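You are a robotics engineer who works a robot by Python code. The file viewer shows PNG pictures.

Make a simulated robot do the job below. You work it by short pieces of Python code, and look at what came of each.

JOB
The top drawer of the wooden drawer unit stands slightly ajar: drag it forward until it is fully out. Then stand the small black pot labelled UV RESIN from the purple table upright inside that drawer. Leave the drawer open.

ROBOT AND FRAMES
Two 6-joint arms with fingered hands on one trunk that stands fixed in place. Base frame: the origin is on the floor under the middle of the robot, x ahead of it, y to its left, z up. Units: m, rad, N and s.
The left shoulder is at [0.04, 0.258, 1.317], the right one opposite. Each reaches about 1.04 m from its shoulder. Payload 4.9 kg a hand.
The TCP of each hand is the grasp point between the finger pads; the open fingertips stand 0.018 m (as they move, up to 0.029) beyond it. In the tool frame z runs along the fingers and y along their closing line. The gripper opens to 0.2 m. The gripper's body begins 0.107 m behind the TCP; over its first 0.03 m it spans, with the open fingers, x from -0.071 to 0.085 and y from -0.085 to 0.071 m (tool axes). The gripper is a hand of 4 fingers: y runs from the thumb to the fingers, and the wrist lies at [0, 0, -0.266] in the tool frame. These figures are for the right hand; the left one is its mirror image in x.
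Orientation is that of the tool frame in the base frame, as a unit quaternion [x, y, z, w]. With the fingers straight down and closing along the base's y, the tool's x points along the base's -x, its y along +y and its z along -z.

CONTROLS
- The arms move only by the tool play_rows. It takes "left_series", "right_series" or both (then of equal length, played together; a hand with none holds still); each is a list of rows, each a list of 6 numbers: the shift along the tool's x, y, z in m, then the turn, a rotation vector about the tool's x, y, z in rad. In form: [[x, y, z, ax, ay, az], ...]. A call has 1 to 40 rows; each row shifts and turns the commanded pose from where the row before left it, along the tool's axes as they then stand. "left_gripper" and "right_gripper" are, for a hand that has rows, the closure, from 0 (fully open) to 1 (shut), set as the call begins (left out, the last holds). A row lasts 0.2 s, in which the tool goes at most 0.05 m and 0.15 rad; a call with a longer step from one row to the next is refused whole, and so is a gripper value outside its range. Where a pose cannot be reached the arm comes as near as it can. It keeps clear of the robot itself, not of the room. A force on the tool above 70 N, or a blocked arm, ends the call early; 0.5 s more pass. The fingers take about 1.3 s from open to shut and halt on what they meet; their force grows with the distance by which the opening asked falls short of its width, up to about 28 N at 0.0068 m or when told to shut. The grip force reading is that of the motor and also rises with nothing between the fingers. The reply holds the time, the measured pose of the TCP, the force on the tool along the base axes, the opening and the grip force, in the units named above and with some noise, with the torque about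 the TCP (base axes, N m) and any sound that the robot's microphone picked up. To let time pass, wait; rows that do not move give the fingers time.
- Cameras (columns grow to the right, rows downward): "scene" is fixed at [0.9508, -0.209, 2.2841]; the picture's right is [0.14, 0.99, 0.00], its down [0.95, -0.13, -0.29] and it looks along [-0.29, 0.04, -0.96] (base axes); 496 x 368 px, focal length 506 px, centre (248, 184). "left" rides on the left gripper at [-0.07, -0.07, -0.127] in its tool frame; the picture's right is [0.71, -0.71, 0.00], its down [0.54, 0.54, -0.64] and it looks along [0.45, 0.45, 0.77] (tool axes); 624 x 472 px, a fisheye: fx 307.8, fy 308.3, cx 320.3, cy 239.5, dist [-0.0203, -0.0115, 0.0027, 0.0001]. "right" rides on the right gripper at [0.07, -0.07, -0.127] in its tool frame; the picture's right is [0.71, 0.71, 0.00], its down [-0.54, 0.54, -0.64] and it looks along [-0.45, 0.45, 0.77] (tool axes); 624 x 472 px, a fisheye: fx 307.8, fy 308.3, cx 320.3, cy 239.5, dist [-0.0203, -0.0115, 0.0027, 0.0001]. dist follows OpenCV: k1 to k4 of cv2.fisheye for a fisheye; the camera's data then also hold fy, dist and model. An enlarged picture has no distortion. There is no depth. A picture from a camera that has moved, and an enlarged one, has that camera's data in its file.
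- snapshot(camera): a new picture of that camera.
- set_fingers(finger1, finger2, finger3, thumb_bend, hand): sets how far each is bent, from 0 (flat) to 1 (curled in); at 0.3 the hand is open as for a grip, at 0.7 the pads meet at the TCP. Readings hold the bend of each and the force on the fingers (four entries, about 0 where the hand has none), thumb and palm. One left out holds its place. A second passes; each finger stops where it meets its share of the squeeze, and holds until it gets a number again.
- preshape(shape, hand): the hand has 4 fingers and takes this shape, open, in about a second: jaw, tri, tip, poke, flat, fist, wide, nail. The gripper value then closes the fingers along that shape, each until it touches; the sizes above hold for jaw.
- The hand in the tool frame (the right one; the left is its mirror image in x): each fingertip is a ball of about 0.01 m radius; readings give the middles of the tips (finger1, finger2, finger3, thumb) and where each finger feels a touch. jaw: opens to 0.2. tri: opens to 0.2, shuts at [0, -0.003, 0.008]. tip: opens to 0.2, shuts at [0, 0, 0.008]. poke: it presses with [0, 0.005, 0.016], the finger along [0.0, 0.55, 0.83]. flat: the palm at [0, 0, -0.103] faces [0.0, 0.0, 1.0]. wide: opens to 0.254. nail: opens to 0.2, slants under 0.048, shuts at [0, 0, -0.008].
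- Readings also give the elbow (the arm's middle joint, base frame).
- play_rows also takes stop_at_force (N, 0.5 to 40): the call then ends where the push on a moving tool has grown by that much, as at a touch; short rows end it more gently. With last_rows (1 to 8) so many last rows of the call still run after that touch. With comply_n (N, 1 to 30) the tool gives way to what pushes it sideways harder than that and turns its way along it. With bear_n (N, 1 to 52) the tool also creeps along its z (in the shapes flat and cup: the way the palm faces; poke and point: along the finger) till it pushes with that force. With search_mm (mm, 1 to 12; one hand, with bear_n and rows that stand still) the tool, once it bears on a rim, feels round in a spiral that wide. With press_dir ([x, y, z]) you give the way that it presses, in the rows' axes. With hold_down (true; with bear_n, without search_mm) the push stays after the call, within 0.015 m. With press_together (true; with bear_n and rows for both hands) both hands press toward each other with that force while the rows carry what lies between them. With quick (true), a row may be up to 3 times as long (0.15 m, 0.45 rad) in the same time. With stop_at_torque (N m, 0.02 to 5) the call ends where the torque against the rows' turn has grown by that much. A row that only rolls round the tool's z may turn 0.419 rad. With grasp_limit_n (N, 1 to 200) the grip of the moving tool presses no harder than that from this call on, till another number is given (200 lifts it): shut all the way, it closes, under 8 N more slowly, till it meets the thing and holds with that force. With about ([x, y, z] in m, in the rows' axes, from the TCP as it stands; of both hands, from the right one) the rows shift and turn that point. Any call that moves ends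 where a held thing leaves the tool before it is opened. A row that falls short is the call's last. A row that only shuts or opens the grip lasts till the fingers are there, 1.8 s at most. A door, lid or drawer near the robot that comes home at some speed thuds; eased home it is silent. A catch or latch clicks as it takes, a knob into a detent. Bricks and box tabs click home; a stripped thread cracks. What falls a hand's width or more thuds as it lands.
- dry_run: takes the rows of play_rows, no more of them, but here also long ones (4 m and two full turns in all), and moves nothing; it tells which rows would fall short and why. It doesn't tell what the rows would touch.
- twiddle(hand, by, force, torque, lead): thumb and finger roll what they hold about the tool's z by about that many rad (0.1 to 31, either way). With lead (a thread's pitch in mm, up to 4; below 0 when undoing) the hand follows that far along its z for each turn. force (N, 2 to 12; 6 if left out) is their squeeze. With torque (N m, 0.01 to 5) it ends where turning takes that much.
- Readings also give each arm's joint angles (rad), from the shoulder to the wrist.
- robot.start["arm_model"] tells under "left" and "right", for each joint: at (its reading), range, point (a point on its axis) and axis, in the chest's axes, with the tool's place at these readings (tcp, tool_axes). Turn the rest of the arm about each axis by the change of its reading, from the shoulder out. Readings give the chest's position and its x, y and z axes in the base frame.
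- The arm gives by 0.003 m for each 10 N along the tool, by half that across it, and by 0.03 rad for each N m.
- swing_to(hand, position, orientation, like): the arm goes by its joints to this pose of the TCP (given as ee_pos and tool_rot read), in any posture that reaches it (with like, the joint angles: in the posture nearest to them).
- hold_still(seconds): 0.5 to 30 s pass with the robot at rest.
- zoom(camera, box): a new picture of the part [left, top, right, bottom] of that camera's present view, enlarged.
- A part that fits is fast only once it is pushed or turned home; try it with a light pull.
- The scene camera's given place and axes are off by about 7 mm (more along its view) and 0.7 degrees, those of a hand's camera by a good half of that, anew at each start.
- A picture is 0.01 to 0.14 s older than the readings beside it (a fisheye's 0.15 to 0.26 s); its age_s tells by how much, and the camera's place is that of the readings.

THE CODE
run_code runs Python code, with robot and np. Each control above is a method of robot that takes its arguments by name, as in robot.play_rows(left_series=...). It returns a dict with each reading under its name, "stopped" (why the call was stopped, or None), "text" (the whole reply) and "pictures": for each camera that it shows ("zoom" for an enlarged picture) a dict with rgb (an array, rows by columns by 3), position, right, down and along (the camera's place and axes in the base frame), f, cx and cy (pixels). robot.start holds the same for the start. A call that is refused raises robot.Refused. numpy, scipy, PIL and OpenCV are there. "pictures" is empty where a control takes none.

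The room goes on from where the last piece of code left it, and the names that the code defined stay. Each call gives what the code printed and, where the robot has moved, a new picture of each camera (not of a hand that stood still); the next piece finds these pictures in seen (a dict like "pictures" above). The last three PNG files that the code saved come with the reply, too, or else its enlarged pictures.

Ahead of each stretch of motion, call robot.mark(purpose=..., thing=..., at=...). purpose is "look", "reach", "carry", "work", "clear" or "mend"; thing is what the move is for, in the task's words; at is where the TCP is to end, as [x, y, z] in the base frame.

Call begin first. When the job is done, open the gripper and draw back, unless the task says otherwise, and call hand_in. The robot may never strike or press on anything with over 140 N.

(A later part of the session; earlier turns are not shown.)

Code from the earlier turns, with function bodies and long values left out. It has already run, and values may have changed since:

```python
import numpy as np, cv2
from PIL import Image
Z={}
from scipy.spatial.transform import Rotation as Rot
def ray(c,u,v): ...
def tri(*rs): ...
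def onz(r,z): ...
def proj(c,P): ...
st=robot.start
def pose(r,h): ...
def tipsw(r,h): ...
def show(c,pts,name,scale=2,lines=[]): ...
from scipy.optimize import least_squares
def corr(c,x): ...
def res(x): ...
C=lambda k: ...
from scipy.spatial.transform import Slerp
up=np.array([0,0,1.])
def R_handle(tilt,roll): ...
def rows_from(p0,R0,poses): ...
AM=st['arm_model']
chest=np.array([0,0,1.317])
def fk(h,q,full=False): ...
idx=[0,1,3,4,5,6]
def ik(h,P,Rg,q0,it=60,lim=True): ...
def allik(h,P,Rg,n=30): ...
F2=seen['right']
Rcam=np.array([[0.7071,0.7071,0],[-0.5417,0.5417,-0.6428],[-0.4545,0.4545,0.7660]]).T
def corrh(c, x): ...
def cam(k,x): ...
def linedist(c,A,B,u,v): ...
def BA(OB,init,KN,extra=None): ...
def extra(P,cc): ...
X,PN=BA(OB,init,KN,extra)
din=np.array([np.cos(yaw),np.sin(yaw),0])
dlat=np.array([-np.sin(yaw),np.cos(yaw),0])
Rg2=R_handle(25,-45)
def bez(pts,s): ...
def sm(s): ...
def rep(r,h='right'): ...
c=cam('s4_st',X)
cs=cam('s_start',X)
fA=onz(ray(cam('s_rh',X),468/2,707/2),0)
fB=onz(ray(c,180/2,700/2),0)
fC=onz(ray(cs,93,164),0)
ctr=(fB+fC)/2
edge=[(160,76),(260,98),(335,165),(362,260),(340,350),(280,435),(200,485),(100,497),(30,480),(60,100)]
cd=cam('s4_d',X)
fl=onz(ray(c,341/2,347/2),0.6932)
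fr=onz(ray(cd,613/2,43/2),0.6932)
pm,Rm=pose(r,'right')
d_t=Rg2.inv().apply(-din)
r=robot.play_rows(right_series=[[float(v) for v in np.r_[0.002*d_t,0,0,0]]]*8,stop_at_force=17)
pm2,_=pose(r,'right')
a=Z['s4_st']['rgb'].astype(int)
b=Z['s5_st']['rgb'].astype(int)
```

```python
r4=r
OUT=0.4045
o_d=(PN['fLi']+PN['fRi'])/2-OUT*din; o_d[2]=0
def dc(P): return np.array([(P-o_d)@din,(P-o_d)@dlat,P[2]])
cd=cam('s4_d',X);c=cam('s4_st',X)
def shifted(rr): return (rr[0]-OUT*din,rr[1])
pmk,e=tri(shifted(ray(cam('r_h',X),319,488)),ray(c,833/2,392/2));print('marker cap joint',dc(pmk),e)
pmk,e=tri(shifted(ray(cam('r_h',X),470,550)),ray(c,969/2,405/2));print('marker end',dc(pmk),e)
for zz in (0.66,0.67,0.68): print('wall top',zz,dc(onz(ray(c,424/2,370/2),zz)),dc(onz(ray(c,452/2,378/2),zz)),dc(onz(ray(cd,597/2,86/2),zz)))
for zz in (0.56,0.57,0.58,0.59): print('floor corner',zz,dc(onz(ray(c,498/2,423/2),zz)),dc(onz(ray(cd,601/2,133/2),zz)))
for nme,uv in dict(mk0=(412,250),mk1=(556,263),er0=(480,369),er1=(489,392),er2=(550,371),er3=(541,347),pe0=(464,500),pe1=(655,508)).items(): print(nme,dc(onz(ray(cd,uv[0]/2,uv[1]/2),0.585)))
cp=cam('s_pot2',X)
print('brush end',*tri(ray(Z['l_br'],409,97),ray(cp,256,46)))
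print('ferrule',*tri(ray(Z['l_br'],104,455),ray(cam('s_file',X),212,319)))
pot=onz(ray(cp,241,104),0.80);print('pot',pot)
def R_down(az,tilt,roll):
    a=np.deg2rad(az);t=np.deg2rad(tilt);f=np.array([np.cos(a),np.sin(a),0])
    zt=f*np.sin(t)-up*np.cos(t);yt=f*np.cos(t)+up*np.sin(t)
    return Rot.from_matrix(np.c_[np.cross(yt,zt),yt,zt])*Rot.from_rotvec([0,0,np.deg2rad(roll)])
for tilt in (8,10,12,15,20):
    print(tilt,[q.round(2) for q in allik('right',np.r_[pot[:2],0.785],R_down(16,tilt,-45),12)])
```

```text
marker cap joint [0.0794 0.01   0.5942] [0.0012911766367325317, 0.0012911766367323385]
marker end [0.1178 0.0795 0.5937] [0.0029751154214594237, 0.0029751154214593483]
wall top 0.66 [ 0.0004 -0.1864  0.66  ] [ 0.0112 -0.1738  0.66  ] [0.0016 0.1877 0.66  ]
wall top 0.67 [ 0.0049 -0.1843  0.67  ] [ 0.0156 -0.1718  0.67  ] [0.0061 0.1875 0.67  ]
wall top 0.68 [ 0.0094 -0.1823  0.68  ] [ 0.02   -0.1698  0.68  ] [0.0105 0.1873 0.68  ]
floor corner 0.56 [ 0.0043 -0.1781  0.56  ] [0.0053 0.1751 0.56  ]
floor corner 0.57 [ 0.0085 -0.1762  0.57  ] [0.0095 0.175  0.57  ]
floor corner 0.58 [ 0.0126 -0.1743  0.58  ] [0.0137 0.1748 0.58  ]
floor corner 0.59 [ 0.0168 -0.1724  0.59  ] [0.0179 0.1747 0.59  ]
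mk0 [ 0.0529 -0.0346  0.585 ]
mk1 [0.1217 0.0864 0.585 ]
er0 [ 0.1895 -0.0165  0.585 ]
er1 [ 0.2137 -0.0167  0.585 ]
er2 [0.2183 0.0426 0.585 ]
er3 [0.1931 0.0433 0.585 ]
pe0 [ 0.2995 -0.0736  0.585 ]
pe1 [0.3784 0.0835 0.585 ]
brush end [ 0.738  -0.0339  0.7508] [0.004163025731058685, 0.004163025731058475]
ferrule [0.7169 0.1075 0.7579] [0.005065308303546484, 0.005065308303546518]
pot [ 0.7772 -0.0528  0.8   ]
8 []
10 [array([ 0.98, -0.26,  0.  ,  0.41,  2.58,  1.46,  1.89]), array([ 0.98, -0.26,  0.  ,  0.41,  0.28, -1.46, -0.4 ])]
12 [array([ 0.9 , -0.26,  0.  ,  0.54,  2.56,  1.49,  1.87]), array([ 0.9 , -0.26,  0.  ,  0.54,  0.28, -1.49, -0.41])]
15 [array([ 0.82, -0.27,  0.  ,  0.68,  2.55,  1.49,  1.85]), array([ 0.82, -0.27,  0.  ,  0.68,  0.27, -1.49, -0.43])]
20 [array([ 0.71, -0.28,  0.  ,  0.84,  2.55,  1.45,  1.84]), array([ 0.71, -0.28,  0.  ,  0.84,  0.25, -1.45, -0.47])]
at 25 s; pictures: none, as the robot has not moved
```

```python
pm,Rm=pose(r4,'right');qn=np.array(r4['right_joint angles'])
zt=Rg2.apply([0,0,1])
n=11;ss=np.cumsum([0.3,0.8,1.5,2.2,2.8,3.2,3.2,3,2.5,1.7,0.8]);ss/=ss[-1]
RA=R_handle(38,-45);sl=Slerp([0,1],Rot.concatenate([Rg2,RA]))
PA=pm-0.035*din+0.15*up
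ret=[(bez([pm,pm-0.06*zt,pm-0.08*din+0.06*up,PA],s),sl(sm(max(0,(s-0.2)/0.8)))) for s in ss]
def handpts(rr):
    P=[]
    for d in ((1,0),(0,1),(-1,0),(0,-1)):
        P+=[(rr*d[0],rr*d[1],0.008),(0.085*d[0],0.085*d[1],-0.05),(0.075*d[0],0.075*d[1],-0.11)]
    return np.array(P+[(0.08,-0.08,-0.127)])
def boxd(Pd,lo,hi): return np.linalg.norm(np.maximum(np.maximum(np.array(lo)-Pd,Pd-np.array(hi)),0),axis=1).min()
def clear(p,R,rr=0.05):
    W=p+handpts(rr)@R.T;D=np.array([dc(w) for w in W])
    tabd=boxd(D,[0.30,0.26,0],[1.2,1.5,0.757])
    return np.round([boxd(D,[-0.017,-0.22,0.55],[0.45,0.22,0.693]),boxd(D,[-0.062,-0.085,0.616],[-0.05,0.085,0.629]),boxd(D,[0.445,-0.22,0],[1.05,0.22,0.72]),tabd],3)
print('table corner',dc(onz(ray(cd,850/2,380/2),0.755)))
q=qn
for P,Q in ret:
    q,e=ik('right',P,Q,q);print(P,q.round(2),round(e,4),clear(P,Q.as_matrix()))
qA=q
az=16;fpot=np.array([np.cos(np.deg2rad(az)),np.sin(np.deg2rad(az)),0])
RB=R_down(az,13,-45);PB=np.r_[pot[:2],0.885]-0.085*fpot
qB,e=ik('right',PB,RB,[0.9,-0.26,0,0.54,0.28,-1.49,-0.41]);print(PB,qB,e)
for s in np.linspace(0,1,16):
    p,R=fk('right',qA+(qB-qA)*s);print(round(s,2),p.round(3),clear(p,R))
spot=o_d+0.28*din+0.06*dlat
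for a in (16,0,-10):
    print(a,ik('right',np.r_[spot[:2],0.61],R_down(a,13,-45),qB))
print(robot.dry_run(right_series=rows_from(pm,Rg2,ret))['text'])
```

```text
table corner [0.3802 0.281  0.755 ]
[ 0.2479 -0.5712  0.6212] [-0.72  0.7   0.    1.07 -0.32  1.02 -0.48] 0.0 [0.011 0.03  0.473 0.397]
[ 0.2424 -0.5728  0.6241] [-0.73  0.7   0.    1.07 -0.3   1.02 -0.49] 0.0 [0.017 0.027 0.479 0.402]
[ 0.2327 -0.5757  0.6297] [-0.76  0.72  0.    1.09 -0.27  1.03 -0.51] 0.0 [0.027 0.025 0.489 0.41 ]
[ 0.2202 -0.5794  0.6386] [-0.81  0.74  0.    1.12 -0.23  1.04 -0.54] 0.0 [0.04  0.028 0.502 0.421]
[ 0.2075 -0.5831  0.6517] [-0.89  0.79  0.    1.18 -0.14  1.02 -0.56] 0.0 [0.053 0.039 0.515 0.432]
[ 0.1979 -0.5859  0.6697] [-1.02  0.87  0.    1.3   0.02  0.94 -0.61] 0.0 [0.061 0.051 0.523 0.439]
[ 0.1943 -0.587   0.6918] [-1.15  1.02  0.    1.43  0.28  0.88 -0.72] 0.017 [0.068 0.063 0.525 0.441]
[ 0.197  -0.5862  0.7169] [-1.06  1.5   0.    1.92  1.17  1.19 -1.44] 0.4762 [0.076 0.078 0.522 0.437]
[ 0.2043 -0.584   0.7416] [-1.06  1.55  0.    2.    1.24  1.19 -1.47] 0.4707 [0.088 0.093 0.515 0.43 ]
[ 0.212  -0.5818  0.7606] [-1.06  1.56  0.    2.    1.25  1.19 -1.47] 0.4589 [0.093 0.107 0.509 0.424]
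[ 0.2164 -0.5805  0.7702] [-1.05  1.56  0.    2.    1.25  1.19 -1.46] 0.4515 [0.093 0.114 0.505 0.421]
[ 0.6955 -0.0762  0.885 ] [ 0.5635 -0.3412  0.      1.3449  0.4543 -2.0966 -0.2591] 4.0958689480616996e-08
0.0 [ 0.499 -0.438  0.962] [0.156 0.267 0.293 0.232]
0.07 [ 0.512 -0.447  0.955] [0.152 0.268 0.28  0.233]
0.13 [ 0.525 -0.456  0.94 ] [0.143 0.264 0.263 0.232]
0.2 [ 0.538 -0.465  0.918] [0.13  0.256 0.241 0.229]
0.27 [ 0.553 -0.471  0.891] [0.114 0.248 0.216 0.223]
0.33 [ 0.568 -0.472  0.86 ] [0.097 0.242 0.189 0.214]
0.4 [ 0.585 -0.466  0.828] [0.08  0.24  0.161 0.2  ]
0.47 [ 0.602 -0.451  0.798] [0.066 0.246 0.133 0.18 ]
0.53 [ 0.621 -0.426  0.771] [0.044 0.262 0.099 0.154]
0.6 [ 0.639 -0.39   0.751] [0.025 0.286 0.064 0.122]
0.67 [ 0.657 -0.345  0.741] [0.016 0.321 0.04  0.084]
0.73 [ 0.673 -0.292  0.743] [0.02  0.367 0.025 0.039]
0.8 [ 0.686 -0.236  0.758] [0.037 0.421 0.016 0.019]
0.87 [ 0.695 -0.179  0.787] [0.07  0.482 0.043 0.012]
0.93 [ 0.698 -0.125  0.83 ] [0.129 0.548 0.103 0.052]
1.0 [ 0.695 -0.076  0.885] [0.203 0.613 0.177 0.112]
16 (array([ 0.1029,  0.3511,  0.    ,  1.2655,  0.8431, -1.3927, -0.8002]), np.float64(1.141578102432032e-08))
0 (array([ 0.0895,  0.3247,  0.    ,  1.2945,  0.7439, -1.3863, -0.4863]), np.float64(1.4178913128010009e-05))
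-10 (array([ 0.0888,  0.3056,  0.    ,  1.3037,  0.6827, -1.3944, -0.2886]), np.float64(5.7433729161952025e-06))
right hand would fall short: row 8, 9, 10, 11 (row 8: joint 1 at its end (1 is at the shoulder); short by 0.026 m and 0.052 rad; no clear posture reaches the last pose from here; it does with the tool turned by [0.332, -0.297, 0.297] rad about the base axes)
right fingertips at the last pose, as now bent (base frame): [[0.214, -0.576, 0.762], [0.22, -0.572, 0.77], [0.223, -0.586, 0.771], [0.216, -0.59, 0.761]]
at 25 s; pictures: scene
```

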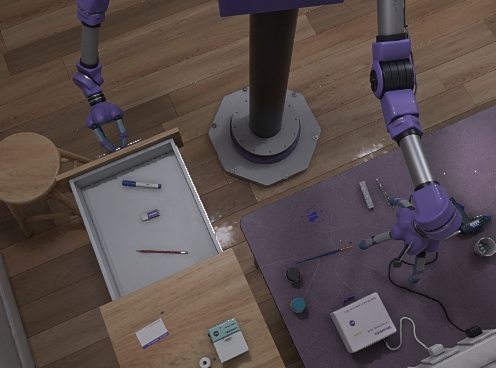

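```python
def retreat(dx,dy,dz,tilt,n=16,back=0.06):
    w=np.sin(np.pi*(np.arange(n)+0.5)/n)**1.2;ss=np.cumsum(w)/w.sum()
    RA=R_handle(tilt,-45);sl=Slerp([0,1],Rot.concatenate([Rg2,RA]))
    PA=pm+dx*din+dy*dlat+dz*up
    return [(bez([pm,pm-back*zt,pm-0.075*din+0.07*up+0.02*dlat,pm-0.06*din+0.6*dy*dlat+0.85*dz*up,PA],s),sl(sm(min(1,max(0,(s-0.15)/0.85))))) for s in ss]
out=[]
for dx,dy,dz,tilt in [(0.03,0.12,0.2,45),(0.05,0.15,0.22,40),(0.08,0.15,0.25,40),(0.08,0.2,0.25,35),(0.12,0.2,0.28,35),(0.12,0.15,0.25,25),(0.15,0.2,0.28,25),(0.15,0.2,0.25,45)]:
    ret=retreat(dx,dy,dz,tilt);q=qn;Q_=[];cl=[];em=0
    for P,Q in ret:
        q,e=ik('right',P,Q,q);Q_.append(q);em=max(em,e);cl.append(clear(P,Q.as_matrix()))
    Q_=np.array(Q_);cl=np.array(cl)
    sw=[fk('right',q+(qB-q)*s) for s in np.linspace(0,1,21)]
    print((dx,dy,dz,tilt),'err',round(em,4),'qA',q.round(2),'minj1',Q_[:,0].min().round(2),'minj6',Q_[:,5].min().round(2),'maxdq',np.abs(np.diff(Q_,axis=0)).max().round(2),'ret clr',cl[4:].min(0),'swing clr',np.array([clear(*a) for a in sw]).min(0),'minz',min(a[0][2] for a in sw).round(3))
```

```text
(0.03, 0.12, 0.2, 45) err 0.4548 qA [-1.09  1.55  0.    2.37  1.51  0.98 -1.74] minj1 -1.15 minj6 0.91 maxdq 1.0 ret clr [0.045 0.031 0.449 0.316] swing clr [0.062 0.3   0.039 0.015] minz 0.785
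(0.05, 0.15, 0.22, 40) err 0.4708 qA [-1.09  1.56  0.    2.37  1.45  1.26 -1.96] minj1 -1.15 minj6 0.93 maxdq 0.6 ret clr [0.045 0.03  0.438 0.298] swing clr [0.07  0.322 0.043 0.02 ] minz 0.794
(0.08, 0.15, 0.25, 40) err 0.4544 qA [-1.15  1.82  0.    2.42  1.54  1.37 -1.92] minj1 -1.15 minj6 0.93 maxdq 0.97 ret clr [0.045 0.03  0.421 0.284] swing clr [0.074 0.331 0.047 0.025] minz 0.796
(0.08, 0.2, 0.25, 35) err 0.5041 qA [-1.11  1.56  0.    2.48  1.46  1.29 -2.08] minj1 -1.15 minj6 0.94 maxdq 0.88 ret clr [0.045 0.03  0.424 0.279] swing clr [0.084 0.342 0.056 0.027] minz 0.806
(0.12, 0.2, 0.28, 35) err 0.4834 qA [-1.1   1.53  0.    2.51  1.59  0.94 -1.86] minj1 -1.15 minj6 0.94 maxdq 0.87 ret clr [0.045 0.03  0.402 0.263] swing clr [0.079 0.327 0.053 0.024] minz 0.803
(0.12, 0.15, 0.25, 25) err 0.48 qA [-1.15  1.81  0.    2.27  1.38  1.48 -1.86] minj1 -1.15 minj6 1.0 maxdq 0.71 ret clr [0.045 0.03  0.394 0.259] swing clr [0.057 0.307 0.033 0.014] minz 0.779
(0.15, 0.2, 0.28, 25) err 0.4231 qA [-1.1   1.55  0.    2.41  1.51  1.11 -1.94] minj1 -1.15 minj6 0.99 maxdq 0.73 ret clr [0.045 0.03  0.379 0.233] swing clr [0.07  0.317 0.044 0.019] minz 0.794
(0.15, 0.2, 0.25, 45) err 0.4434 qA [-1.09  1.54  0.    2.51  1.78  0.64 -1.73] minj1 -1.15 minj6 0.64 maxdq 0.98 ret clr [0.045 0.03  0.355 0.215] swing clr [0.073 0.308 0.051 0.021] minz 0.796
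at 25 s; pictures: none, as the robot has not moved
```

```python
def retreat(dx,dy,dz,tilt,dyaw,n=16,back=0.055):
    w=np.sin(np.pi*(np.arange(n)+0.5)/n)**1.2;ss=np.cumsum(w)/w.sum()
    RA=Rot.from_rotvec([0,0,np.deg2rad(dyaw)])*R_handle(tilt,-45);sl=Slerp([0,1],Rot.concatenate([Rg2,RA]))
    PA=pm+dx*din+dy*dlat+dz*up
    return [(bez([pm,pm-back*zt,pm-0.07*din+0.07*up+0.01*dlat,pm-0.05*din+0.4*dy*dlat+0.85*dz*up,PA],s),sl(sm(min(1,max(0,(s-0.12)/0.88))))) for s in ss]
Bs={}
for nm,(bk,hz,tl) in dict(b1=(0.085,0.885,13),b2=(0.11,0.93,15),b3=(0.13,0.92,22)).items():
    RB=R_down(az,tl,-45);PB=np.r_[pot[:2],hz]-bk*fpot
    Bs[nm]=(PB,RB,ik('right',PB,RB,qB)[0])
for a in [(0.08,0.1,0.22,20,30),(0.12,0.15,0.24,20,30),(0.15,0.15,0.24,25,35),(0.15,0.2,0.25,20,40),(0.2,0.2,0.25,25,35),(0.2,0.25,0.27,30,35),(0.1,0.15,0.24,15,45)]:
    ret=retreat(*a);q=qn;Q_=[];cl=[];em=0
    for P,Q in ret:
        q,e=ik('right',P,Q,q);Q_.append(q);em=max(em,e);cl.append(clear(P,Q.as_matrix()))
    Q_=np.array(Q_);cl=np.array(cl)
    print(a,'err',round(em,4),'qA',q.round(2),'minj1',Q_[:,0].min().round(2),'minj6',Q_[:,5].min().round(2),'maxdq',np.abs(np.diff(Q_,axis=0)).max().round(2),'ret clr',cl[4:].min(0))
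    for nm,(PB,RB,qb) in Bs.items():
        sw=[fk('right',q+(qb-q)*s) for s in np.linspace(0,1,21)]
        print('    ',nm,'swing clr',np.array([clear(*a) for a in sw]).min(0),'minz',min(a[0][2] for a in sw).round(3))
```

```text
(0.08, 0.1, 0.22, 20, 30) err 0.4564 qA [-0.96  1.31  0.    1.77  0.42  0.78 -0.87] minj1 -1.15 minj6 0.78 maxdq 0.81 ret clr [0.042 0.027 0.407 0.315]
     b1 swing clr [0.    0.141 0.    0.   ] minz 0.683
     b2 swing clr [0.    0.146 0.023 0.007] minz 0.707
     b3 swing clr [0.    0.146 0.046 0.008] minz 0.726
(0.12, 0.15, 0.24, 20, 30) err 0.3656 qA [-1.15  1.81  0.    1.99  1.21  1.05 -1.59] minj1 -1.15 minj6 0.96 maxdq 0.93 ret clr [0.042 0.027 0.374 0.265]
     b1 swing clr [0.    0.213 0.018 0.008] minz 0.721
     b2 swing clr [0.027 0.221 0.054 0.027] minz 0.751
     b3 swing clr [0.04  0.221 0.073 0.023] minz 0.768
(0.15, 0.15, 0.24, 25, 35) err 0.4097 qA [-1.14  1.58  0.    1.92  1.07  0.57 -1.28] minj1 -1.15 minj6 0.57 maxdq 0.72 ret clr [0.041 0.027 0.345 0.242]
     b1 swing clr [0.    0.135 0.011 0.   ] minz 0.679
     b2 swing clr [0.    0.141 0.035 0.009] minz 0.703
     b3 swing clr [0.    0.14  0.056 0.006] minz 0.719
(0.15, 0.2, 0.25, 20, 40) err 0.3479 qA [-1.15  1.61  0.    1.96  0.81  0.7  -1.16] minj1 -1.15 minj6 0.7 maxdq 1.01 ret clr [0.041 0.026 0.343 0.214]
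     b1 swing clr [0.    0.155 0.01  0.004] minz 0.691
     b2 swing clr [0.    0.161 0.038 0.024] minz 0.717
     b3 swing clr [0.005 0.161 0.059 0.021] minz 0.735
(0.2, 0.2, 0.25, 25, 35) err 0.4581 qA [-1.    1.47  0.    2.04  1.02  0.3  -1.17] minj1 -1.15 minj6 0.27 maxdq 0.89 ret clr [0.041 0.026 0.302 0.18 ]
     b1 swing clr [0.    0.185 0.02  0.   ] minz 0.713
     b2 swing clr [0.015 0.188 0.051 0.015] minz 0.739
     b3 swing clr [0.027 0.188 0.073 0.017] minz 0.755
(0.2, 0.25, 0.27, 30, 35) err 0.4411 qA [-1.01  1.56  0.    2.2   1.3   0.25 -1.38] minj1 -1.15 minj6 0.25 maxdq 0.87 ret clr [0.041 0.026 0.312 0.174]
     b1 swing clr [0.022 0.228 0.038 0.009] minz 0.743
     b2 swing clr [0.05  0.229 0.073 0.028] minz 0.772
     b3 swing clr [0.061 0.229 0.094 0.031] minz 0.788
(0.1, 0.15, 0.24, 15, 45) err 0.2015 qA [-1.15  1.73  0.    1.75  0.41  1.2  -1.08] minj1 -1.15 minj6 1.01 maxdq 0.41 ret clr [0.041 0.026 0.383 0.27 ]
     b1 swing clr [0.    0.159 0.003 0.01 ] minz 0.686
     b2 swing clr [0.    0.167 0.024 0.012] minz 0.712
     b3 swing clr [0.    0.168 0.047 0.014] minz 0.731
at 25 s; pictures: none, as the robot has not moved
```

```python
def wrist(q): 
    p,R=fk('right',q);return p-0.266*R[:,2]
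def ikw(W,q0):
    f=lambda v: wrist([v[0],v[1],0,v[2],0,0,0])-W
    s=least_squares(f,q0,bounds=([-2,-0.5,0.03],[3,1.57,2.6]),xtol=1e-6,max_nfev=25);return s.x,np.linalg.norm(s.fun)
# table of the wrist over a joint grid
G=[]
m=AM['right']
for j2 in np.arange(-0.3,1.32,0.02):
    for j4 in np.arange(0.3,2.45,0.03):
        w=wrist([0,j2,0,j4,0,0,0])-np.array([0.04,0,1.317]);G.append([j2,j4,w[1],np.hypot(w[0],w[2]),np.arctan2(w[0],-w[2])])
G=np.array(G)
def j1of(W):
    w=W-np.array([0.04,0,1.317]);d=np.hypot(G[:,2]-w[1],G[:,3]-np.hypot(w[0],w[2]));i=d.argmin()
    return (np.arctan2(w[0],-w[2])-G[i,4]) if d[i]<0.012 else -9
for y in (-0.8,-0.75,-0.7,-0.65,-0.6,-0.55,-0.5,-0.45,-0.4,-0.3):
    print(y,[ (x,round(max([zz for zz in np.arange(0.7,1.15,0.01) if j1of(np.array([x,y,zz]))>-1.1] or [0]),2)) for x in (-0.05,0,0.05,0.1,0.15,0.2,0.25)])
print(wrist(qn))
```

```text
-0.8 [(-0.05, np.float64(0.87)), (0, np.float64(0.88)), (0.05, np.float64(0.89)), (0.1, np.float64(0.92)), (0.15, np.float64(0.93)), (0.2, np.float64(0.95)), (0.25, np.float64(0.97))]
-0.75 [(-0.05, np.float64(0.84)), (0, np.float64(0.85)), (0.05, np.float64(0.86)), (0.1, np.float64(0.89)), (0.15, np.float64(0.91)), (0.2, np.float64(0.93)), (0.25, np.float64(0.95))]
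-0.7 [(-0.05, np.float64(0.82)), (0, np.float64(0.83)), (0.05, np.float64(0.85)), (0.1, np.float64(0.87)), (0.15, np.float64(0.9)), (0.2, np.float64(0.92)), (0.25, np.float64(0.94))]
-0.65 [(-0.05, np.float64(0.81)), (0, np.float64(0.82)), (0.05, np.float64(0.84)), (0.1, np.float64(0.86)), (0.15, np.float64(0.89)), (0.2, np.float64(0.91)), (0.25, np.float64(0.93))]
-0.6 [(-0.05, np.float64(0.8)), (0, np.float64(0.81)), (0.05, np.float64(0.83)), (0.1, np.float64(0.86)), (0.15, np.float64(0.9)), (0.2, np.float64(0.91)), (0.25, np.float64(0.94))]
-0.55 [(-0.05, np.float64(0.79)), (0, np.float64(0.81)), (0.05, np.float64(0.83)), (0.1, np.float64(0.86)), (0.15, np.float64(0.89)), (0.2, np.float64(0.92)), (0.25, np.float64(0.95))]
-0.5 [(-0.05, np.float64(0.78)), (0, np.float64(0.81)), (0.05, np.float64(0.84)), (0.1, np.float64(0.87)), (0.15, np.float64(0.9)), (0.2, np.float64(0.94)), (0.25, np.float64(0.97))]
-0.45 [(-0.05, np.float64(0.78)), (0, np.float64(0.81)), (0.05, np.float64(0.84)), (0.1, np.float64(0.88)), (0.15, np.float64(0.93)), (0.2, np.float64(0.96)), (0.25, np.float64(0.99))]
-0.4 [(-0.05, np.float64(0.78)), (0, np.float64(0.82)), (0.05, np.float64(0.86)), (0.1, np.float64(0.9)), (0.15, np.float64(0.96)), (0.2, np.float64(1.0)), (0.25, np.float64(1.03))]
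-0.3 [(-0.05, np.float64(0.79)), (0, np.float64(0.82)), (0.05, np.float64(0.88)), (0.1, np.float64(0.97)), (0.15, np.float64(1.02)), (0.2, np.float64(1.04)), (0.25, np.float64(1.08))]
[ 0.0181 -0.6394  0.7312]
at 25 s; pictures: none, as the robot has not moved
```

```python
import time
mA=np.array(AM['right']['axis']);mP=np.array(AM['right']['point']);mAt=np.array(AM['right']['at'])
Ks={}
for i in idx:
    a=mA[i]/np.linalg.norm(mA[i]);K=np.array([[0,-a[2],a[1]],[a[2],0,-a[0]],[-a[1],a[0],0]]);Ks[i]=(K,K@K)
def fkv(Q):
    n=len(Q);R=np.tile(np.eye(3),(n,1,1));t=np.zeros((n,3));el=None
    for i in idx:
        if i==3: el=R@mP[3]+t+chest
        th=(Q[:,i]-mAt[i])[:,None,None];Ri=np.eye(3)+np.sin(th)*Ks[i][0]+(1-np.cos(th))*Ks[i][1]
        t=t+np.einsum('nij,nj->ni',R,mP[i]-Ri@mP[i]);R=R@Ri
    return R@np.array(AM['right']['tcp'])+t+chest,R@np.array(AM['right']['tool_axes']).T,el
HP=np.vstack([handpts(0.05),[[0.04,0.04,-0.25],[-0.04,0.04,-0.25],[0.04,-0.04,-0.25],[-0.04,-0.04,-0.25]]])
Md=np.array([din,dlat,up])
BX=[([-0.017,-0.22,0.55],[0.45,0.22,0.693]),([-0.062,-0.085,0.616],[-0.05,0.085,0.629]),([0.445,-0.22,0],[1.05,0.22,0.72]),([0.36,0.275,0],[1.2,1.5,0.757])]
def clv(Q):
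    p,R,el=fkv(Q);W=p[:,None,:]+np.einsum('nij,kj->nki',R,HP);D=(W-o_d)@Md.T
    out=[np.linalg.norm(np.maximum(np.maximum(np.array(lo)-D,D-np.array(hi)),0),axis=2).min(1) for lo,hi in BX]
    out.append(np.hypot(W[...,0],W[...,1]).min(1)-0.12)
    return np.array(out).T,p,R
from scipy.optimize import minimize
q_back=ik('right',pm-0.045*zt,Rg2,qn)[0];print(q_back,clv(q_back[None])[0])
def full(v): 
    q=np.zeros(7);q[idx]=v;return q
res_=[]
for nm,(bk,hz,tl) in dict(b2=(0.12,0.92,15),b4=(0.17,0.92,25),b5=(0.2,0.93,30)).items():
    RB=R_down(az,tl,-45);PB=np.r_[pot[:2],hz]-bk*fpot;qb=ik('right',PB,RB,qB)[0];Bs[nm]=(PB,RB,qb)
    s1=np.linspace(0,1,14)[:,None];s2=np.linspace(0,1,25)[:,None]
    def path(v):
        qm,qa=full(v[:6]),full(v[6:])
        return np.vstack([(1-s1)**2*q_back+2*s1*(1-s1)*qm+s1**2*qa,qa+(qb-qa)*s2[1:]])
    def cost(v):
        Q=path(v);cl,p,R=clv(Q);need=np.minimum(0.065,0.03+0.008*np.arange(len(Q)))[:,None]
        L=np.linalg.norm(np.diff(p,axis=0),axis=1).sum();A=np.linalg.norm(np.diff(R,axis=0),axis=(1,2)).sum()/1.414
        return L+0.12*A+0.03*np.linalg.norm(np.diff(Q,axis=0),axis=1).sum()+300*(np.maximum(need-cl,0)**2).sum()+20*(np.maximum(-1.07-Q[:,0],0)**2).sum()+5*(np.maximum(0.45-Q[:14,5],0)**2).sum()+20*(np.maximum(Q[:,3]-2.35,0)**2).sum()
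    best=None
    for v0 in ([-1,0.6,1.5,-0.2,1.1,-0.5,-1,0.0,2.0,0,0.6,-0.5],[-1,0.8,1.4,-0.2,1.4,-0.5,-0.9,0.6,1.9,0,0.8,-0.5]):
        s=minimize(cost,v0,method='L-BFGS-B',options=dict(maxiter=150))
        if best is None or s.fun<best.fun:best=s
    Q=path(best.x);cl,p,R=clv(Q);res_.append((nm,best.x,Q))
    print(nm,qb.round(2),'cost',best.fun,'A',Q[13].round(2),p[13],R[13][:,2].round(2),'clr',cl[4:].min(0).round(3))
    print(p[::3].round(3))
```

```text
[-0.8225  0.7404  0.      1.1054 -0.2274  1.0667 -0.5516] [[0.0496 0.0366 0.5116 0.4886 0.4381]]
b2 [ 0.47 -0.38  0.    1.56  0.49 -2.24 -0.24] cost 1.4692190389853954 A [-0.61  0.74  0.    2.12  1.17  0.43 -1.56] [ 0.5378 -0.3543  1.0063] [0.99 0.13 0.11] clr [0.064 0.109 0.092 0.063 0.316]
[[ 0.211 -0.582  0.639]
 [ 0.263 -0.584  0.778]
 [ 0.33  -0.554  0.85 ]
 [ 0.407 -0.504  0.891]
 [ 0.504 -0.404  0.96 ]
 [ 0.561 -0.334  0.985]
 [ 0.595 -0.304  0.947]
 [ 0.627 -0.273  0.908]
 [ 0.652 -0.238  0.874]
 [ 0.67  -0.199  0.852]
 [ 0.677 -0.159  0.847]
 [ 0.675 -0.122  0.863]
 [ 0.666 -0.093  0.902]]
b4 [ 0.22 -0.4   0.    1.88  0.34 -2.04 -0.48] cost 1.2814977110995212 A [-0.73  0.8   0.    2.13  0.99  0.44 -1.22] [ 0.4979 -0.3344  0.9691] [0.97 0.23 0.04] clr [0.062 0.108 0.114 0.064 0.294]
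[[ 0.211 -0.582  0.639]
 [ 0.237 -0.576  0.763]
 [ 0.295 -0.54   0.834]
 [ 0.373 -0.484  0.876]
 [ 0.468 -0.385  0.932]
 [ 0.515 -0.317  0.951]
 [ 0.542 -0.294  0.921]
 [ 0.569 -0.272  0.893]
 [ 0.593 -0.25   0.87 ]
 [ 0.612 -0.225  0.856]
 [ 0.623 -0.198  0.854]
 [ 0.626 -0.17   0.868]
 [ 0.62  -0.142  0.898]]
b5 [ 0.09 -0.4   0.    2.05  0.29 -1.96 -0.62] cost 1.1716694214562775 A [-0.78  1.07  0.    2.01  0.74  0.44 -0.93] [ 0.4908 -0.353   0.9177] [ 0.9   0.41 -0.13] clr [0.061 0.112 0.129 0.063 0.324]
[[ 0.211 -0.582  0.639]
 [ 0.241 -0.59   0.761]
 [ 0.303 -0.552  0.827]
 [ 0.38  -0.488  0.861]
 [ 0.465 -0.393  0.897]
 [ 0.502 -0.348  0.899]
 [ 0.523 -0.339  0.873]
 [ 0.544 -0.326  0.852]
 [ 0.564 -0.307  0.84 ]
 [ 0.581 -0.283  0.837]
 [ 0.592 -0.252  0.846]
 [ 0.596 -0.217  0.868]
 [ 0.59  -0.18   0.903]]
at 25 s; pictures: none, as the robot has not moved
```

```python
az=30;fpot=np.array([np.cos(np.deg2rad(az)),np.sin(np.deg2rad(az)),0])
RP=R_down(az,14,-45);qP,e=ik('right',np.r_[pot[:2],0.785],RP,qB);print('grasp',qP,e)
RB=R_down(az,20,-45);PB=np.r_[pot[:2],0.89]-0.10*fpot;qb,e=ik('right',PB,RB,qB);print('B',qb,e)
s1=np.linspace(0,1,40)[:,None]
from math import comb
def path2(v,s=s1):
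    Cn=[q_back]+[full(v[6*i:6*i+6]) for i in range(3)]+[qb]
    return sum(comb(4,i)*(1-s)**(4-i)*s**i*Cn[i] for i in range(5))
def cost2(v):
    Q=path2(v);cl,p,R=clv(Q);need=np.minimum(0.06,0.03+0.006*np.arange(len(Q)))[:,None]
    L=np.linalg.norm(np.diff(p,axis=0),axis=1).sum();A=np.linalg.norm(np.diff(R,axis=0),axis=(1,2)).sum()/1.414
    return L+0.12*A+0.03*np.linalg.norm(np.diff(Q,axis=0),axis=1).sum()+300*(np.maximum(need-cl,0)**2).sum()+20*(np.maximum(-1.05-Q[:,0],0)**2).sum()+20*(np.maximum(Q[:,3]-2.3,0)**2).sum()+20*(np.maximum(Q[:,1]-1.0,0)**2).sum()+20*(np.maximum(-0.34-Q[:,1],0)**2).sum()+30*(np.diff(p,2,axis=0)**2).sum()
s=minimize(cost2,[-1.1,0.8,1.5,-0.2,1.3,-0.5,-1,0.6,2.2,0,0.4,-0.5,0,0,2,0.2,-1.2,-0.5],method='L-BFGS-B',options=dict(maxiter=200));vbest=s.x
Q=path2(s.x);cl,p,R=clv(Q);print(s.fun,cl[5:].min(0))
for i in range(0,40,3):print(Q[i].round(2),p[i].round(3),R[i][:,2].round(2),cl[i].round(3))
Qs=path2(s.x,np.linspace(0,1,31)[1:,None]);p,R,_=fkv(Qs)
for dyaw in (0,0.02,-0.02):
    Ry=Rot.from_rotvec([0,0,dyaw])
    poses=[(pm-0.045*zt,Rg2)]+[(a,Ry*Rot.from_matrix(b)) for a,b in zip(p,R)]+[(np.r_[spot[:2],0.85],R_down(16,14,-45)),(np.r_[spot[:2],0.61],R_down(16,14,-45))]
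    print(dyaw,robot.dry_run(right_series=rows_from(pm,Rg2,poses))['text'])
```

```text
grasp [ 0.8625 -0.2439  0.      0.6141  0.3582 -1.4982 -0.6902] 8.650477066828111e-08
B [ 0.4755 -0.2562  0.      1.5012  0.6099 -2.0538 -0.5565] 2.6990655637473957e-07
1.2053316361929571 [0.0576 0.0998 0.1419 0.102  0.294 ]
[-0.82  0.74  0.    1.11 -0.23  1.07 -0.55] [ 0.211 -0.582  0.639] [ 0.87  0.26 -0.42] [0.05  0.037 0.512 0.489 0.438]
[-0.97  0.85  0.    1.24 -0.15  1.37 -0.66] [ 0.213 -0.554  0.739] [ 0.9   0.39 -0.19] [0.058 0.072 0.508 0.479 0.414]
[-1.05  0.94  0.    1.41 -0.03  1.43 -0.72] [ 0.249 -0.517  0.803] [ 0.9   0.44 -0.04] [0.07  0.109 0.469 0.434 0.388]
[-1.05  0.99  0.    1.6   0.1   1.3  -0.74] [ 0.303 -0.465  0.839] [0.89 0.46 0.02] [0.076 0.102 0.407 0.362 0.363]
[-1.01  1.    0.    1.79  0.26  1.02 -0.73] [ 0.361 -0.408  0.86 ] [ 0.89  0.45 -0.01] [0.058 0.129 0.343 0.287 0.345]
[-0.92  0.97  0.    1.95  0.41  0.65 -0.71] [ 0.415 -0.354  0.873] [ 0.9   0.43 -0.1 ] [0.082 0.183 0.288 0.221 0.325]
[-0.8   0.89  0.    2.08  0.57  0.22 -0.69] [ 0.459 -0.311  0.882] [ 0.88  0.41 -0.23] [0.109 0.236 0.248 0.174 0.301]
[-0.65  0.78  0.    2.17  0.71 -0.23 -0.67] [ 0.491 -0.28   0.888] [ 0.85  0.38 -0.37] [0.138 0.281 0.223 0.146 0.294]
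[-0.48  0.62  0.    2.2   0.83 -0.67 -0.66] [ 0.517 -0.259  0.892] [ 0.79  0.36 -0.5 ] [0.162 0.317 0.207 0.13  0.3  ]
[-0.31  0.44  0.    2.18  0.91 -1.08 -0.65] [ 0.543 -0.242  0.892] [ 0.72  0.34 -0.61] [0.165 0.351 0.19  0.118 0.318]
[-0.12  0.25  0.    2.1   0.94 -1.43 -0.64] [ 0.574 -0.219  0.89 ] [ 0.63  0.33 -0.7 ] [0.164 0.389 0.168 0.106 0.346]
[ 0.07  0.05  0.    1.96  0.91 -1.72 -0.63] [ 0.612 -0.184  0.886] [ 0.53  0.33 -0.78] [0.163 0.437 0.146 0.103 0.382]
[ 0.27 -0.12  0.    1.76  0.8  -1.93 -0.61] [ 0.653 -0.139  0.885] [ 0.41  0.3  -0.86] [0.171 0.501 0.145 0.102 0.426]
[ 0.48 -0.26  0.    1.5   0.61 -2.05 -0.56] [ 0.691 -0.103  0.89 ] [ 0.3   0.17 -0.94] [0.192 0.573 0.164 0.113 0.468]
0 right hand would fall short: row 16, 17, 18, 19, 20, 21, 22, 23, 24, 25, 26, 27, 28, 29, 30, 31, 32, 33 (row 16: the arm can't take that pose from this posture; short by 0.004 m and 0.017 rad; another posture of the arm reaches the last pose)
right fingertips at the last pose, as now bent (base frame): [[0.541, -0.419, 0.603], [0.55, -0.414, 0.605], [0.554, -0.428, 0.606], [0.542, -0.433, 0.603]]
0.02 right hand would fall short: row 30, 31 (row 30: the arm would meet the robot's body; short by 0.011 m and 0.035 rad; another posture of the arm reaches the last pose)
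right fingertips at the last pose, as now bent (base frame): [[0.54, -0.42, 0.603], [0.55, -0.415, 0.605], [0.553, -0.429, 0.606], [0.542, -0.433, 0.603]]
-0.02 right hand would fall short: row 16, 17, 18, 19, 20, 21, 22, 23, 24, 25, 26, 27, 28, 29, 30, 31, 32, 33 (row 16: the arm can't take that pose from this posture; short by 0.007 m and 0.017 rad; another posture of the arm reaches the last pose)
right fingertips at the last pose, as now bent (base frame): [[0.541, -0.419, 0.603], [0.55, -0.414, 0.605], [0.554, -0.428, 0.606], [0.542, -0.433, 0.603]]
at 25 s; pictures: scene
```

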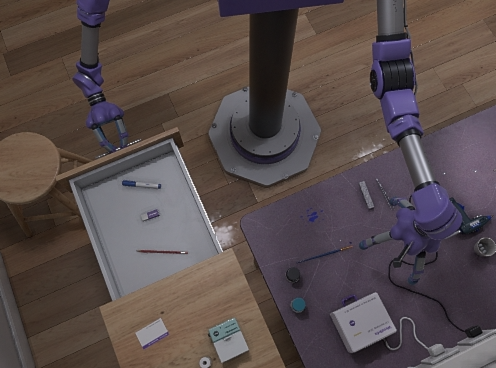

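```python
Ry=Rot.from_rotvec([0,0,0.02])
prefix=[(pm-0.045*zt,Rg2)]+[(a,Ry*Rot.from_matrix(b)) for a,b in zip(p,R)][:23]
def test(tail,label=''):
    t=robot.dry_run(right_series=rows_from(pm,Rg2,prefix+tail))['text'].split('\n')[0];print(label,t)
for a_,tl,bk,hz in [(30,20,0.10,0.89),(30,25,0.10,0.89),(30,30,0.12,0.89),(40,25,0.10,0.89),(45,20,0.10,0.89),(30,20,0.05,0.87),(30,14,0.0,0.85),(30,14,0,0.785),(45,16,0,0.785),(45,16,0,0.85),(16,14,0,0.785),(16,14,0,0.85)]:
    f_=np.array([np.cos(np.deg2rad(a_)),np.sin(np.deg2rad(a_)),0]);P_=np.r_[pot[:2],hz]-bk*f_;R_=R_down(a_,tl,-45)
    q_,e=ik('right',P_,R_,qb)
    test([(P_,R_)],str((a_,tl,bk,hz))+str(q_.round(2))+str(fkv(q_[None])[2].round(3)))
```

```text
(30, 20, 0.1, 0.89)[ 0.48 -0.26  0.    1.5   0.61 -2.05 -0.56][[ 0.234 -0.164  1.011]] right hand would fall short: row 25 (row 25: the arm would meet the robot's body; short by 0.061 m and 0.175 rad; no clear posture reaches the last pose from here; it does with the tool turned by [0.052, 0.244, 0.07] rad about the base axes)
(30, 25, 0.1, 0.89)[ 0.42 -0.25  0.    1.57  0.6  -1.95 -0.62][[ 0.217 -0.167  0.999]] right hand would fall short: row 25 (row 25: the arm would meet the robot's body; short by 0.054 m and 0.122 rad; no clear posture reaches the last pose from here; it does with the tool turned by [0.052, 0.244, 0.07] rad about the base axes)
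(30, 30, 0.12, 0.89)[ 0.32 -0.22  0.    1.69  0.63 -1.88 -0.68][[ 0.184 -0.176  0.981]] right hand would fall short: row 25 (row 25: the arm would meet the robot's body; short by 0.035 m and 0.07 rad; no clear posture reaches the last pose from here; it does with the tool turned by [0.052, 0.244, 0.087] rad about the base axes)
(40, 25, 0.1, 0.89)[ 0.47 -0.16  0.    1.5   0.77 -1.99 -0.75][[ 0.236 -0.199  1.004]] every row is in reach
(45, 20, 0.1, 0.89)[ 0.55 -0.15  0.    1.4   0.81 -2.09 -0.77][[ 0.262 -0.203  1.02 ]] every row is in reach
(30, 20, 0.05, 0.87)[ 0.59 -0.26  0.    1.27  0.52 -1.88 -0.61][[ 0.267 -0.162  1.035]] right hand would fall short: row 25 (row 25: the arm would meet the robot's body; short by 0.091 m and 0.192 rad; no clear posture reaches the last pose from here; it does with the tool turned by [-0.122, 0.227, 0.0] rad about the base axes)
(30, 14, 0.0, 0.85)[ 0.84 -0.26  0.    0.82  0.44 -1.73 -0.6 ][[ 0.33  -0.162  1.1  ]] right hand would fall short: row 25 (row 25: the arm would meet the robot's body; short by 0.128 m and 0.279 rad; another posture of the arm reaches the last pose)
(30, 14, 0, 0.785)[ 0.86 -0.24  0.    0.61  0.36 -1.5  -0.69][[ 0.336 -0.168  1.106]] right hand would fall short: row 25 (row 25: the arm would meet the robot's body; short by 0.133 m and 0.262 rad; another posture of the arm reaches the last pose)
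(45, 16, 0, 0.785)[ 0.86 -0.22  0.    0.61  0.46 -1.5  -0.99][[ 0.339 -0.178  1.105]] every row is in reach
(45, 16, 0, 0.85)[ 0.84 -0.23  0.    0.82  0.54 -1.73 -0.88][[ 0.332 -0.173  1.099]] every row is in reach
(16, 14, 0, 0.785)[ 0.84 -0.27  0.    0.64  0.27 -1.49 -0.42][[ 0.331 -0.16   1.103]] right hand would fall short: row 25 (row 25: the arm would meet the robot's body; short by 0.158 m and 0.314 rad; another posture of the arm reaches the last pose)
(16, 14, 0, 0.85)[ 0.82 -0.29  0.    0.83  0.35 -1.72 -0.35][[ 0.325 -0.153  1.098]] right hand would fall short: row 25 (row 25: the arm would meet the robot's body; short by 0.153 m and 0.314 rad; another posture of the arm reaches the last pose)
at 25 s; pictures: scene
```

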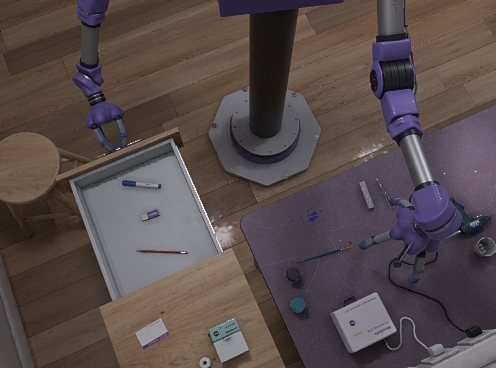

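```python
RP=R_down(55,17,0);PP=np.r_[pot[:2],0.785];qP,e=ik('right',PP,RP,qB);print('grasp',qP,e)
res_={}
for nm,(a_,tl,rl,ab,bk,hz) in dict(c1=(45,27,-5,40,0.13,0.90),c2=(42,35,-10,40,0.16,0.90),c3=(50,22,0,40,0.10,0.90)).items():
    f_=np.array([np.cos(np.deg2rad(ab)),np.sin(np.deg2rad(ab)),0])
    RB=R_down(a_,tl,rl);PB=np.r_[pot[:2],hz]-bk*f_;qb=ik('right',PB,RB,qP)[0];Bs[nm]=(PB,RB,qb)
    s1=np.linspace(0,1,16)[:,None];s2=np.linspace(0,1,25)[:,None]
    def path(v,s1=s1):
        q1,q2,qa=full(v[:6]),full(v[6:12]),full(v[12:])
        return np.vstack([(1-s1)**3*q_back+3*s1*(1-s1)**2*q1+3*s1**2*(1-s1)*q2+s1**3*qa,qa+(qb-qa)*s2[1:]])
    def cost(v):
        Q=path(v);cl,p,R=clv(Q);need=np.minimum(0.065,0.035+0.007*np.arange(len(Q)))[:,None]
        L=np.linalg.norm(np.diff(p,axis=0),axis=1).sum();A=np.linalg.norm(np.diff(R,axis=0),axis=(1,2)).sum()/1.414
        return L+0.12*A+0.03*np.linalg.norm(np.diff(Q,axis=0),axis=1).sum()+300*(np.maximum(need-cl,0)**2).sum()+20*(np.maximum(-1.05-Q[:,0],0)**2).sum()+5*(np.maximum(0.5-Q[:16,5],0)**2).sum()+20*(np.maximum(Q[:,3]-2.3,0)**2).sum()+20*(np.maximum(Q[:,1]-1.0,0)**2).sum()+10*(np.diff(p[:16],2,axis=0)**2).sum()
    s=minimize(cost,[-1.1,0.9,1.4,-0.1,1.5,-0.7,-1.05,1,1.8,0.3,1.2,-0.7,-0.8,0.9,2.05,0.6,0.5,-0.8],method='L-BFGS-B',options=dict(maxiter=150))
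    Q=path(s.x);cl,p_,R_=clv(Q);res_[nm]=(s.x,Q)
    print(nm,qb.round(2),'cost',round(s.fun,3),'A',Q[15].round(2),p_[15],R_[15][:,2].round(2),'clr',cl[5:].min(0).round(3))
    print(p_[::3].round(3))
    test([(PB,RB),(PP+0.06*up,RP),(PP,RP),(PP+0.06*up,RP),(np.r_[spot[:2],0.8],RP),(np.r_[spot[:2],0.61],RP)],nm)
```

```text
grasp [ 0.8989 -0.1956  0.      0.5527  0.5323 -1.4936 -0.406 ] 5.436559789382874e-07
c1 [ 0.42 -0.09  0.    1.61  0.93 -2.07 -0.09] cost 1.268 A [-0.87  0.99  0.    2.15  1.41  0.49 -1.36] [ 0.4673 -0.3565  0.9138] [ 0.96  0.2  -0.17] clr [0.062 0.101 0.085 0.064 0.296]
[[ 0.211 -0.582  0.639]
 [ 0.208 -0.572  0.744]
 [ 0.259 -0.532  0.809]
 [ 0.338 -0.466  0.854]
 [ 0.413 -0.402  0.891]
 [ 0.467 -0.356  0.914]
 [ 0.5   -0.337  0.9  ]
 [ 0.533 -0.317  0.88 ]
 [ 0.565 -0.295  0.859]
 [ 0.596 -0.269  0.842]
 [ 0.623 -0.237  0.834]
 [ 0.647 -0.202  0.84 ]
 [ 0.665 -0.167  0.861]
 [ 0.678 -0.136  0.9  ]]
c1 every row is in reach
c2 [ 0.27 -0.    0.    1.77  1.   -1.9  -0.2 ] cost 1.178 A [-0.92  0.98  0.    2.13  1.24  0.49 -1.23] [ 0.4436 -0.355   0.8928] [ 0.95  0.23 -0.19] clr [0.063 0.102 0.104 0.065 0.29 ]
[[ 0.211 -0.582  0.639]
 [ 0.207 -0.567  0.746]
 [ 0.261 -0.525  0.811]
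 [ 0.337 -0.458  0.853]
 [ 0.403 -0.394  0.884]
 [ 0.444 -0.355  0.893]
 [ 0.475 -0.337  0.878]
 [ 0.505 -0.318  0.861]
 [ 0.536 -0.297  0.847]
 [ 0.566 -0.272  0.838]
 [ 0.593 -0.245  0.837]
 [ 0.618 -0.214  0.846]
 [ 0.638 -0.184  0.867]
 [ 0.655 -0.156  0.9  ]]
c2 every row is in reach
c3 [ 0.54 -0.14  0.    1.44  0.89 -2.12 -0.04] cost 1.362 A [-0.8   1.    0.    2.16  1.5   0.49 -1.49] [ 0.4946 -0.3572  0.9421] [ 0.97  0.19 -0.13] clr [0.062 0.099 0.073 0.063 0.305]
[[ 0.211 -0.582  0.639]
 [ 0.205 -0.573  0.739]
 [ 0.254 -0.535  0.805]
 [ 0.335 -0.471  0.855]
 [ 0.421 -0.408  0.901]
 [ 0.495 -0.357  0.942]
 [ 0.53  -0.343  0.926]
 [ 0.565 -0.328  0.901]
 [ 0.6   -0.307  0.873]
 [ 0.632 -0.278  0.848]
 [ 0.659 -0.241  0.834]
 [ 0.68  -0.198  0.836]
 [ 0.694 -0.155  0.857]
 [ 0.701 -0.117  0.9  ]]
c3 every row is in reach
at 25 s; pictures: scene
```

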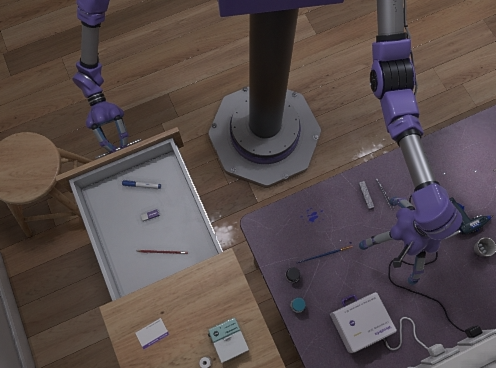

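```python
a_,tl,rl,ab,bk,hz=(42,35,-10,40,0.16,0.905)
f_=np.array([np.cos(np.deg2rad(ab)),np.sin(np.deg2rad(ab)),0])
RB=R_down(a_,tl,rl);PB=np.r_[pot[:2],hz]-bk*f_;qb=ik('right',PB,RB,qP)[0]
cost0=cost
def cost3(v):
    Q=path(v);p,_,_=fkv(Q[15:]);return cost0(v)+2000*max(0,min(p[0,2],p[-1,2])-0.038-p[:,2].min())**2
s=minimize(cost3,res_['c2'][0],method='L-BFGS-B',options=dict(maxiter=150));vv=s.x
Q=path(vv);cl,p_,R_=clv(Q);print(s.fun,Q[15].round(2),cl[5:].min(0));print(p_[::3].round(3))
Qd=path(vv,np.linspace(0,1,200)[:,None])[:200]
q_0=ik('right',pm,Rg2,qn)[0]
Qall=np.vstack([q_0+(q_back-q_0)*np.linspace(0,1,30,endpoint=False)[:,None],Qd])
p_,R_,_=fkv(Qall);arc=np.r_[0,np.cumsum(np.linalg.norm(np.diff(p_,axis=0),axis=1))]
u=np.arange(0,arc[-1],0.002);Qu=np.array([np.interp(u,arc,Qall[:,i]) for i in range(7)]).T
from scipy.ndimage import gaussian_filter1d
pad=30;Qp=np.vstack([2*Qu[0]-Qu[pad:0:-1],Qu,2*Qu[-1]-Qu[-2:-pad-2:-1]]);Qu=gaussian_filter1d(Qp,6,axis=0)[pad:-pad]
w=np.array([2,6,12,18,24,30,35,38,40,40,40,40,38,35,30,24,17,10,4.]);ss=np.cumsum(w)/w.sum()*u[-1]
Qr=np.array([np.interp(ss,u,Qu[:,i]) for i in range(7)]).T;cl,p_,R_=clv(Qr)
ret=[(a,Rot.from_matrix(b)) for a,b in zip(p_,R_)];rows=rows_from(pm,Rg2,ret)
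for i in range(len(rows)):print(p_[i].round(3),np.linalg.norm(rows[i][:3]).round(3),np.linalg.norm(rows[i][3:]).round(3),cl[i].round(3),Qr[i].round(2))
print(robot.dry_run(right_series=rows)['text'])
def camat(P,R):
    c=dict(F2);M=R.as_matrix()@Rcam;c['position']=P+R.apply([0.07,-0.07,-0.127]);c['right'],c['down'],c['along']=M.T;return c
print('pot in view',proj(camat(PB,RB),np.r_[pot[:2],0.775]))
```

```text
1.1841443647927603 [-0.94  0.99  0.    2.12  1.35  0.49 -1.3 ] [0.0623 0.1019 0.1069 0.0665 0.2899]
[[ 0.211 -0.582  0.639]
 [ 0.208 -0.568  0.747]
 [ 0.261 -0.526  0.811]
 [ 0.337 -0.461  0.852]
 [ 0.401 -0.401  0.876]
 [ 0.435 -0.365  0.875]
 [ 0.467 -0.341  0.866]
 [ 0.498 -0.316  0.854]
 [ 0.529 -0.291  0.844]
 [ 0.559 -0.265  0.838]
 [ 0.588 -0.237  0.838]
 [ 0.614 -0.208  0.849]
 [ 0.637 -0.18   0.87 ]
 [ 0.655 -0.156  0.905]]
[ 0.248 -0.571  0.621] 0.002 0.0 [0.011 0.03  0.473 0.455 0.438] [-0.71  0.7   0.    1.07 -0.32  1.02 -0.48]
[ 0.243 -0.573  0.623] 0.006 0.0 [0.016 0.028 0.478 0.46  0.438] [-0.73  0.7   0.    1.07 -0.31  1.02 -0.49]
[ 0.232 -0.576  0.629] 0.012 0.0 [0.028 0.026 0.49  0.47  0.438] [-0.76  0.71  0.    1.08 -0.28  1.04 -0.51]
[ 0.217 -0.58   0.638] 0.018 0.008 [0.043 0.031 0.505 0.483 0.438] [-0.81  0.73  0.    1.1  -0.24  1.07 -0.54]
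[ 0.206 -0.58   0.658] 0.023 0.056 [0.055 0.036 0.517 0.492 0.434] [-0.85  0.75  0.    1.11 -0.2   1.15 -0.58]
[ 0.202 -0.577  0.688] 0.031 0.098 [0.066 0.042 0.523 0.497 0.429] [-0.89  0.77  0.    1.14 -0.16  1.26 -0.61]
[ 0.203 -0.573  0.724] 0.036 0.108 [0.076 0.063 0.525 0.496 0.422] [-0.94  0.79  0.    1.19 -0.11  1.37 -0.65]
[ 0.214 -0.564  0.76 ] 0.039 0.103 [0.064 0.091 0.518 0.487 0.414] [-0.99  0.83  0.    1.26 -0.05  1.43 -0.68]
[ 0.236 -0.547  0.79 ] 0.041 0.08 [0.063 0.101 0.492 0.457 0.402] [-1.03  0.86  0.    1.36  0.03  1.44 -0.7 ]
[ 0.263 -0.525  0.812] 0.041 0.049 [0.07  0.111 0.461 0.422 0.39 ] [-1.05  0.9   0.    1.47  0.12  1.39 -0.71]
[ 0.292 -0.501  0.83 ] 0.041 0.027 [0.064 0.101 0.428 0.386 0.379] [-1.06  0.93  0.    1.57  0.21  1.31 -0.73]
[ 0.321 -0.475  0.844] 0.041 0.018 [0.072 0.105 0.396 0.349 0.368] [-1.06  0.95  0.    1.67  0.31  1.21 -0.75]
[ 0.349 -0.45   0.857] 0.039 0.025 [0.061 0.123 0.367 0.315 0.356] [-1.05  0.97  0.    1.77  0.43  1.09 -0.78]
[ 0.375 -0.427  0.867] 0.036 0.038 [0.069 0.147 0.342 0.285 0.338] [-1.04  0.99  0.    1.87  0.57  0.96 -0.84]
[ 0.396 -0.406  0.875] 0.031 0.051 [0.082 0.172 0.321 0.259 0.32 ] [-1.02  1.    0.    1.95  0.73  0.82 -0.91]
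[ 0.414 -0.389  0.878] 0.024 0.062 [0.094 0.195 0.305 0.238 0.306] [-1.    1.    0.    2.03  0.92  0.7  -1.02]
[ 0.426 -0.378  0.878] 0.017 0.065 [0.103 0.211 0.294 0.223 0.297] [-0.97  1.    0.    2.08  1.12  0.59 -1.14]
[ 0.433 -0.37   0.876] 0.01 0.047 [0.108 0.221 0.287 0.214 0.292] [-0.95  0.99  0.    2.11  1.28  0.52 -1.25]
[ 0.435 -0.366  0.875] 0.005 0.02 [0.11  0.226 0.285 0.21  0.29 ] [-0.94  0.99  0.    2.12  1.35  0.49 -1.29]
every row is in reach
right fingertips at the last pose, as now bent (base frame): [[0.437, -0.358, 0.87], [0.44, -0.359, 0.881], [0.44, -0.373, 0.876], [0.437, -0.371, 0.864]]
pot in view [344.4306 156.5649]
at 25 s; pictures: scene
```

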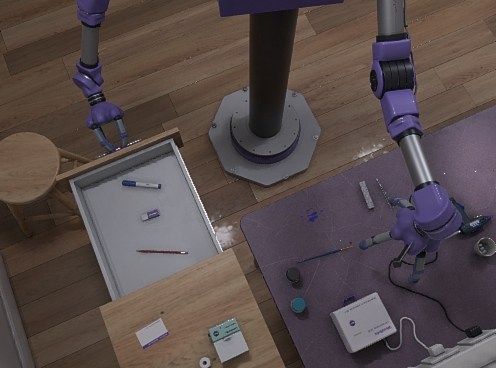

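```python
best=None
for rl in (-24,-20,-16,-12,-8,-4,0,4):
    u_=proj(camat(PB,R_down(a_,tl,rl)),np.r_[pot[:2],0.775])
    if best is None or abs(u_[0]-322)<best[0]: best=(abs(u_[0]-322),rl,u_)
print(best);RB=R_down(a_,tl,best[1]);qb=ik('right',PB,RB,qb)[0]
Qs=Qr[-1]+(qb-Qr[-1])*np.linspace(0,1,30)[:,None];cl,p_,_=clv(Qs);print(qb,cl.min(0),p_[:,2].min())
assert cl.min()>0.055
robot.mark(purpose='clear',thing='handle of the top drawer',at=[float(v) for v in ret[-1][0]])
r=robot.play_rows(right_series=rows,right_gripper=0.58)
rep(r);r5=r;Z['F5']=r['pictures'].get('right')
if r['stopped'] is None and np.linalg.norm(np.array(r['right_ee_pos'])-ret[-1][0])<0.01:
    robot.mark(purpose='reach',thing='black pot labelled UV RESIN',at=[float(v) for v in PP])
    r=robot.swing_to(hand='right',position=[float(v) for v in PB],orientation=[float(v) for v in RB.as_quat()],like=[float(v) for v in qb])
    rep(r)
```

```text
(np.float64(11.257921896545668), -24, array([333.2579, 160.5141]))
[ 0.2776 -0.0015  0.      1.7758  1.0103 -1.9149 -0.4359] [0.1001 0.2255 0.1054 0.0607 0.29  ] 0.8361695740506632
t 29.2 stopped None
right_ee_pos: [0.4337, -0.3654, 0.877]
right_tool_rot: [0.351, 0.706, 0.381, 0.482]
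right_ft_force: [-0.1, -0.3, 0.0]
right_torque: [0.02, 0.02, 0.04]
right_opening: 0.085
right_grip_force: 0.0
right_shape: jaw
right_bend: [0.53, 0.53, 0.53, 0.53]
right_finger forces: [0.1, 0.0, 0.0, 0.0, 0.1, 0.0]
right_fingertips: [[0.0525, 0.0001, 0.0078], [-0.0002, 0.0515, 0.0083], [-0.0517, 0.0001, 0.0086], [0.0005, -0.0517, 0.0078]]
right_joint angles: [-0.956, 1.009, 0.0, 2.131, 1.36, 0.517, -1.311]
right_elbow: [-0.1046, -0.5729, 1.1741]
right joints allow a turn about the tool's z of: [4.189, -1.745]
t 34.1 stopped None
right_ee_pos: [0.6541, -0.1565, 0.9045]
right_tool_rot: [0.2, 0.933, 0.244, 0.174]
right_ft_force: [0.4, 0.4, -0.1]
right_torque: [0.0, -0.03, -0.01]
right_opening: 0.085
right_grip_force: 0.0
right_shape: jaw
right_bend: [0.53, 0.53, 0.53, 0.53]
right_finger forces: [0.1, 0.0, 0.0, 0.1, 0.1, 0.0]
right_fingertips: [[0.0525, 0.0001, 0.0078], [-0.0002, 0.0515, 0.0083], [-0.0517, 0.0001, 0.0086], [0.0005, -0.0517, 0.0078]]
right_joint angles: [0.279, 0.0, 0.0, 1.775, 1.014, -1.918, -0.429]
right_elbow: [0.1752, -0.2578, 0.9676]
at 34 s; pictures: scene, right
```

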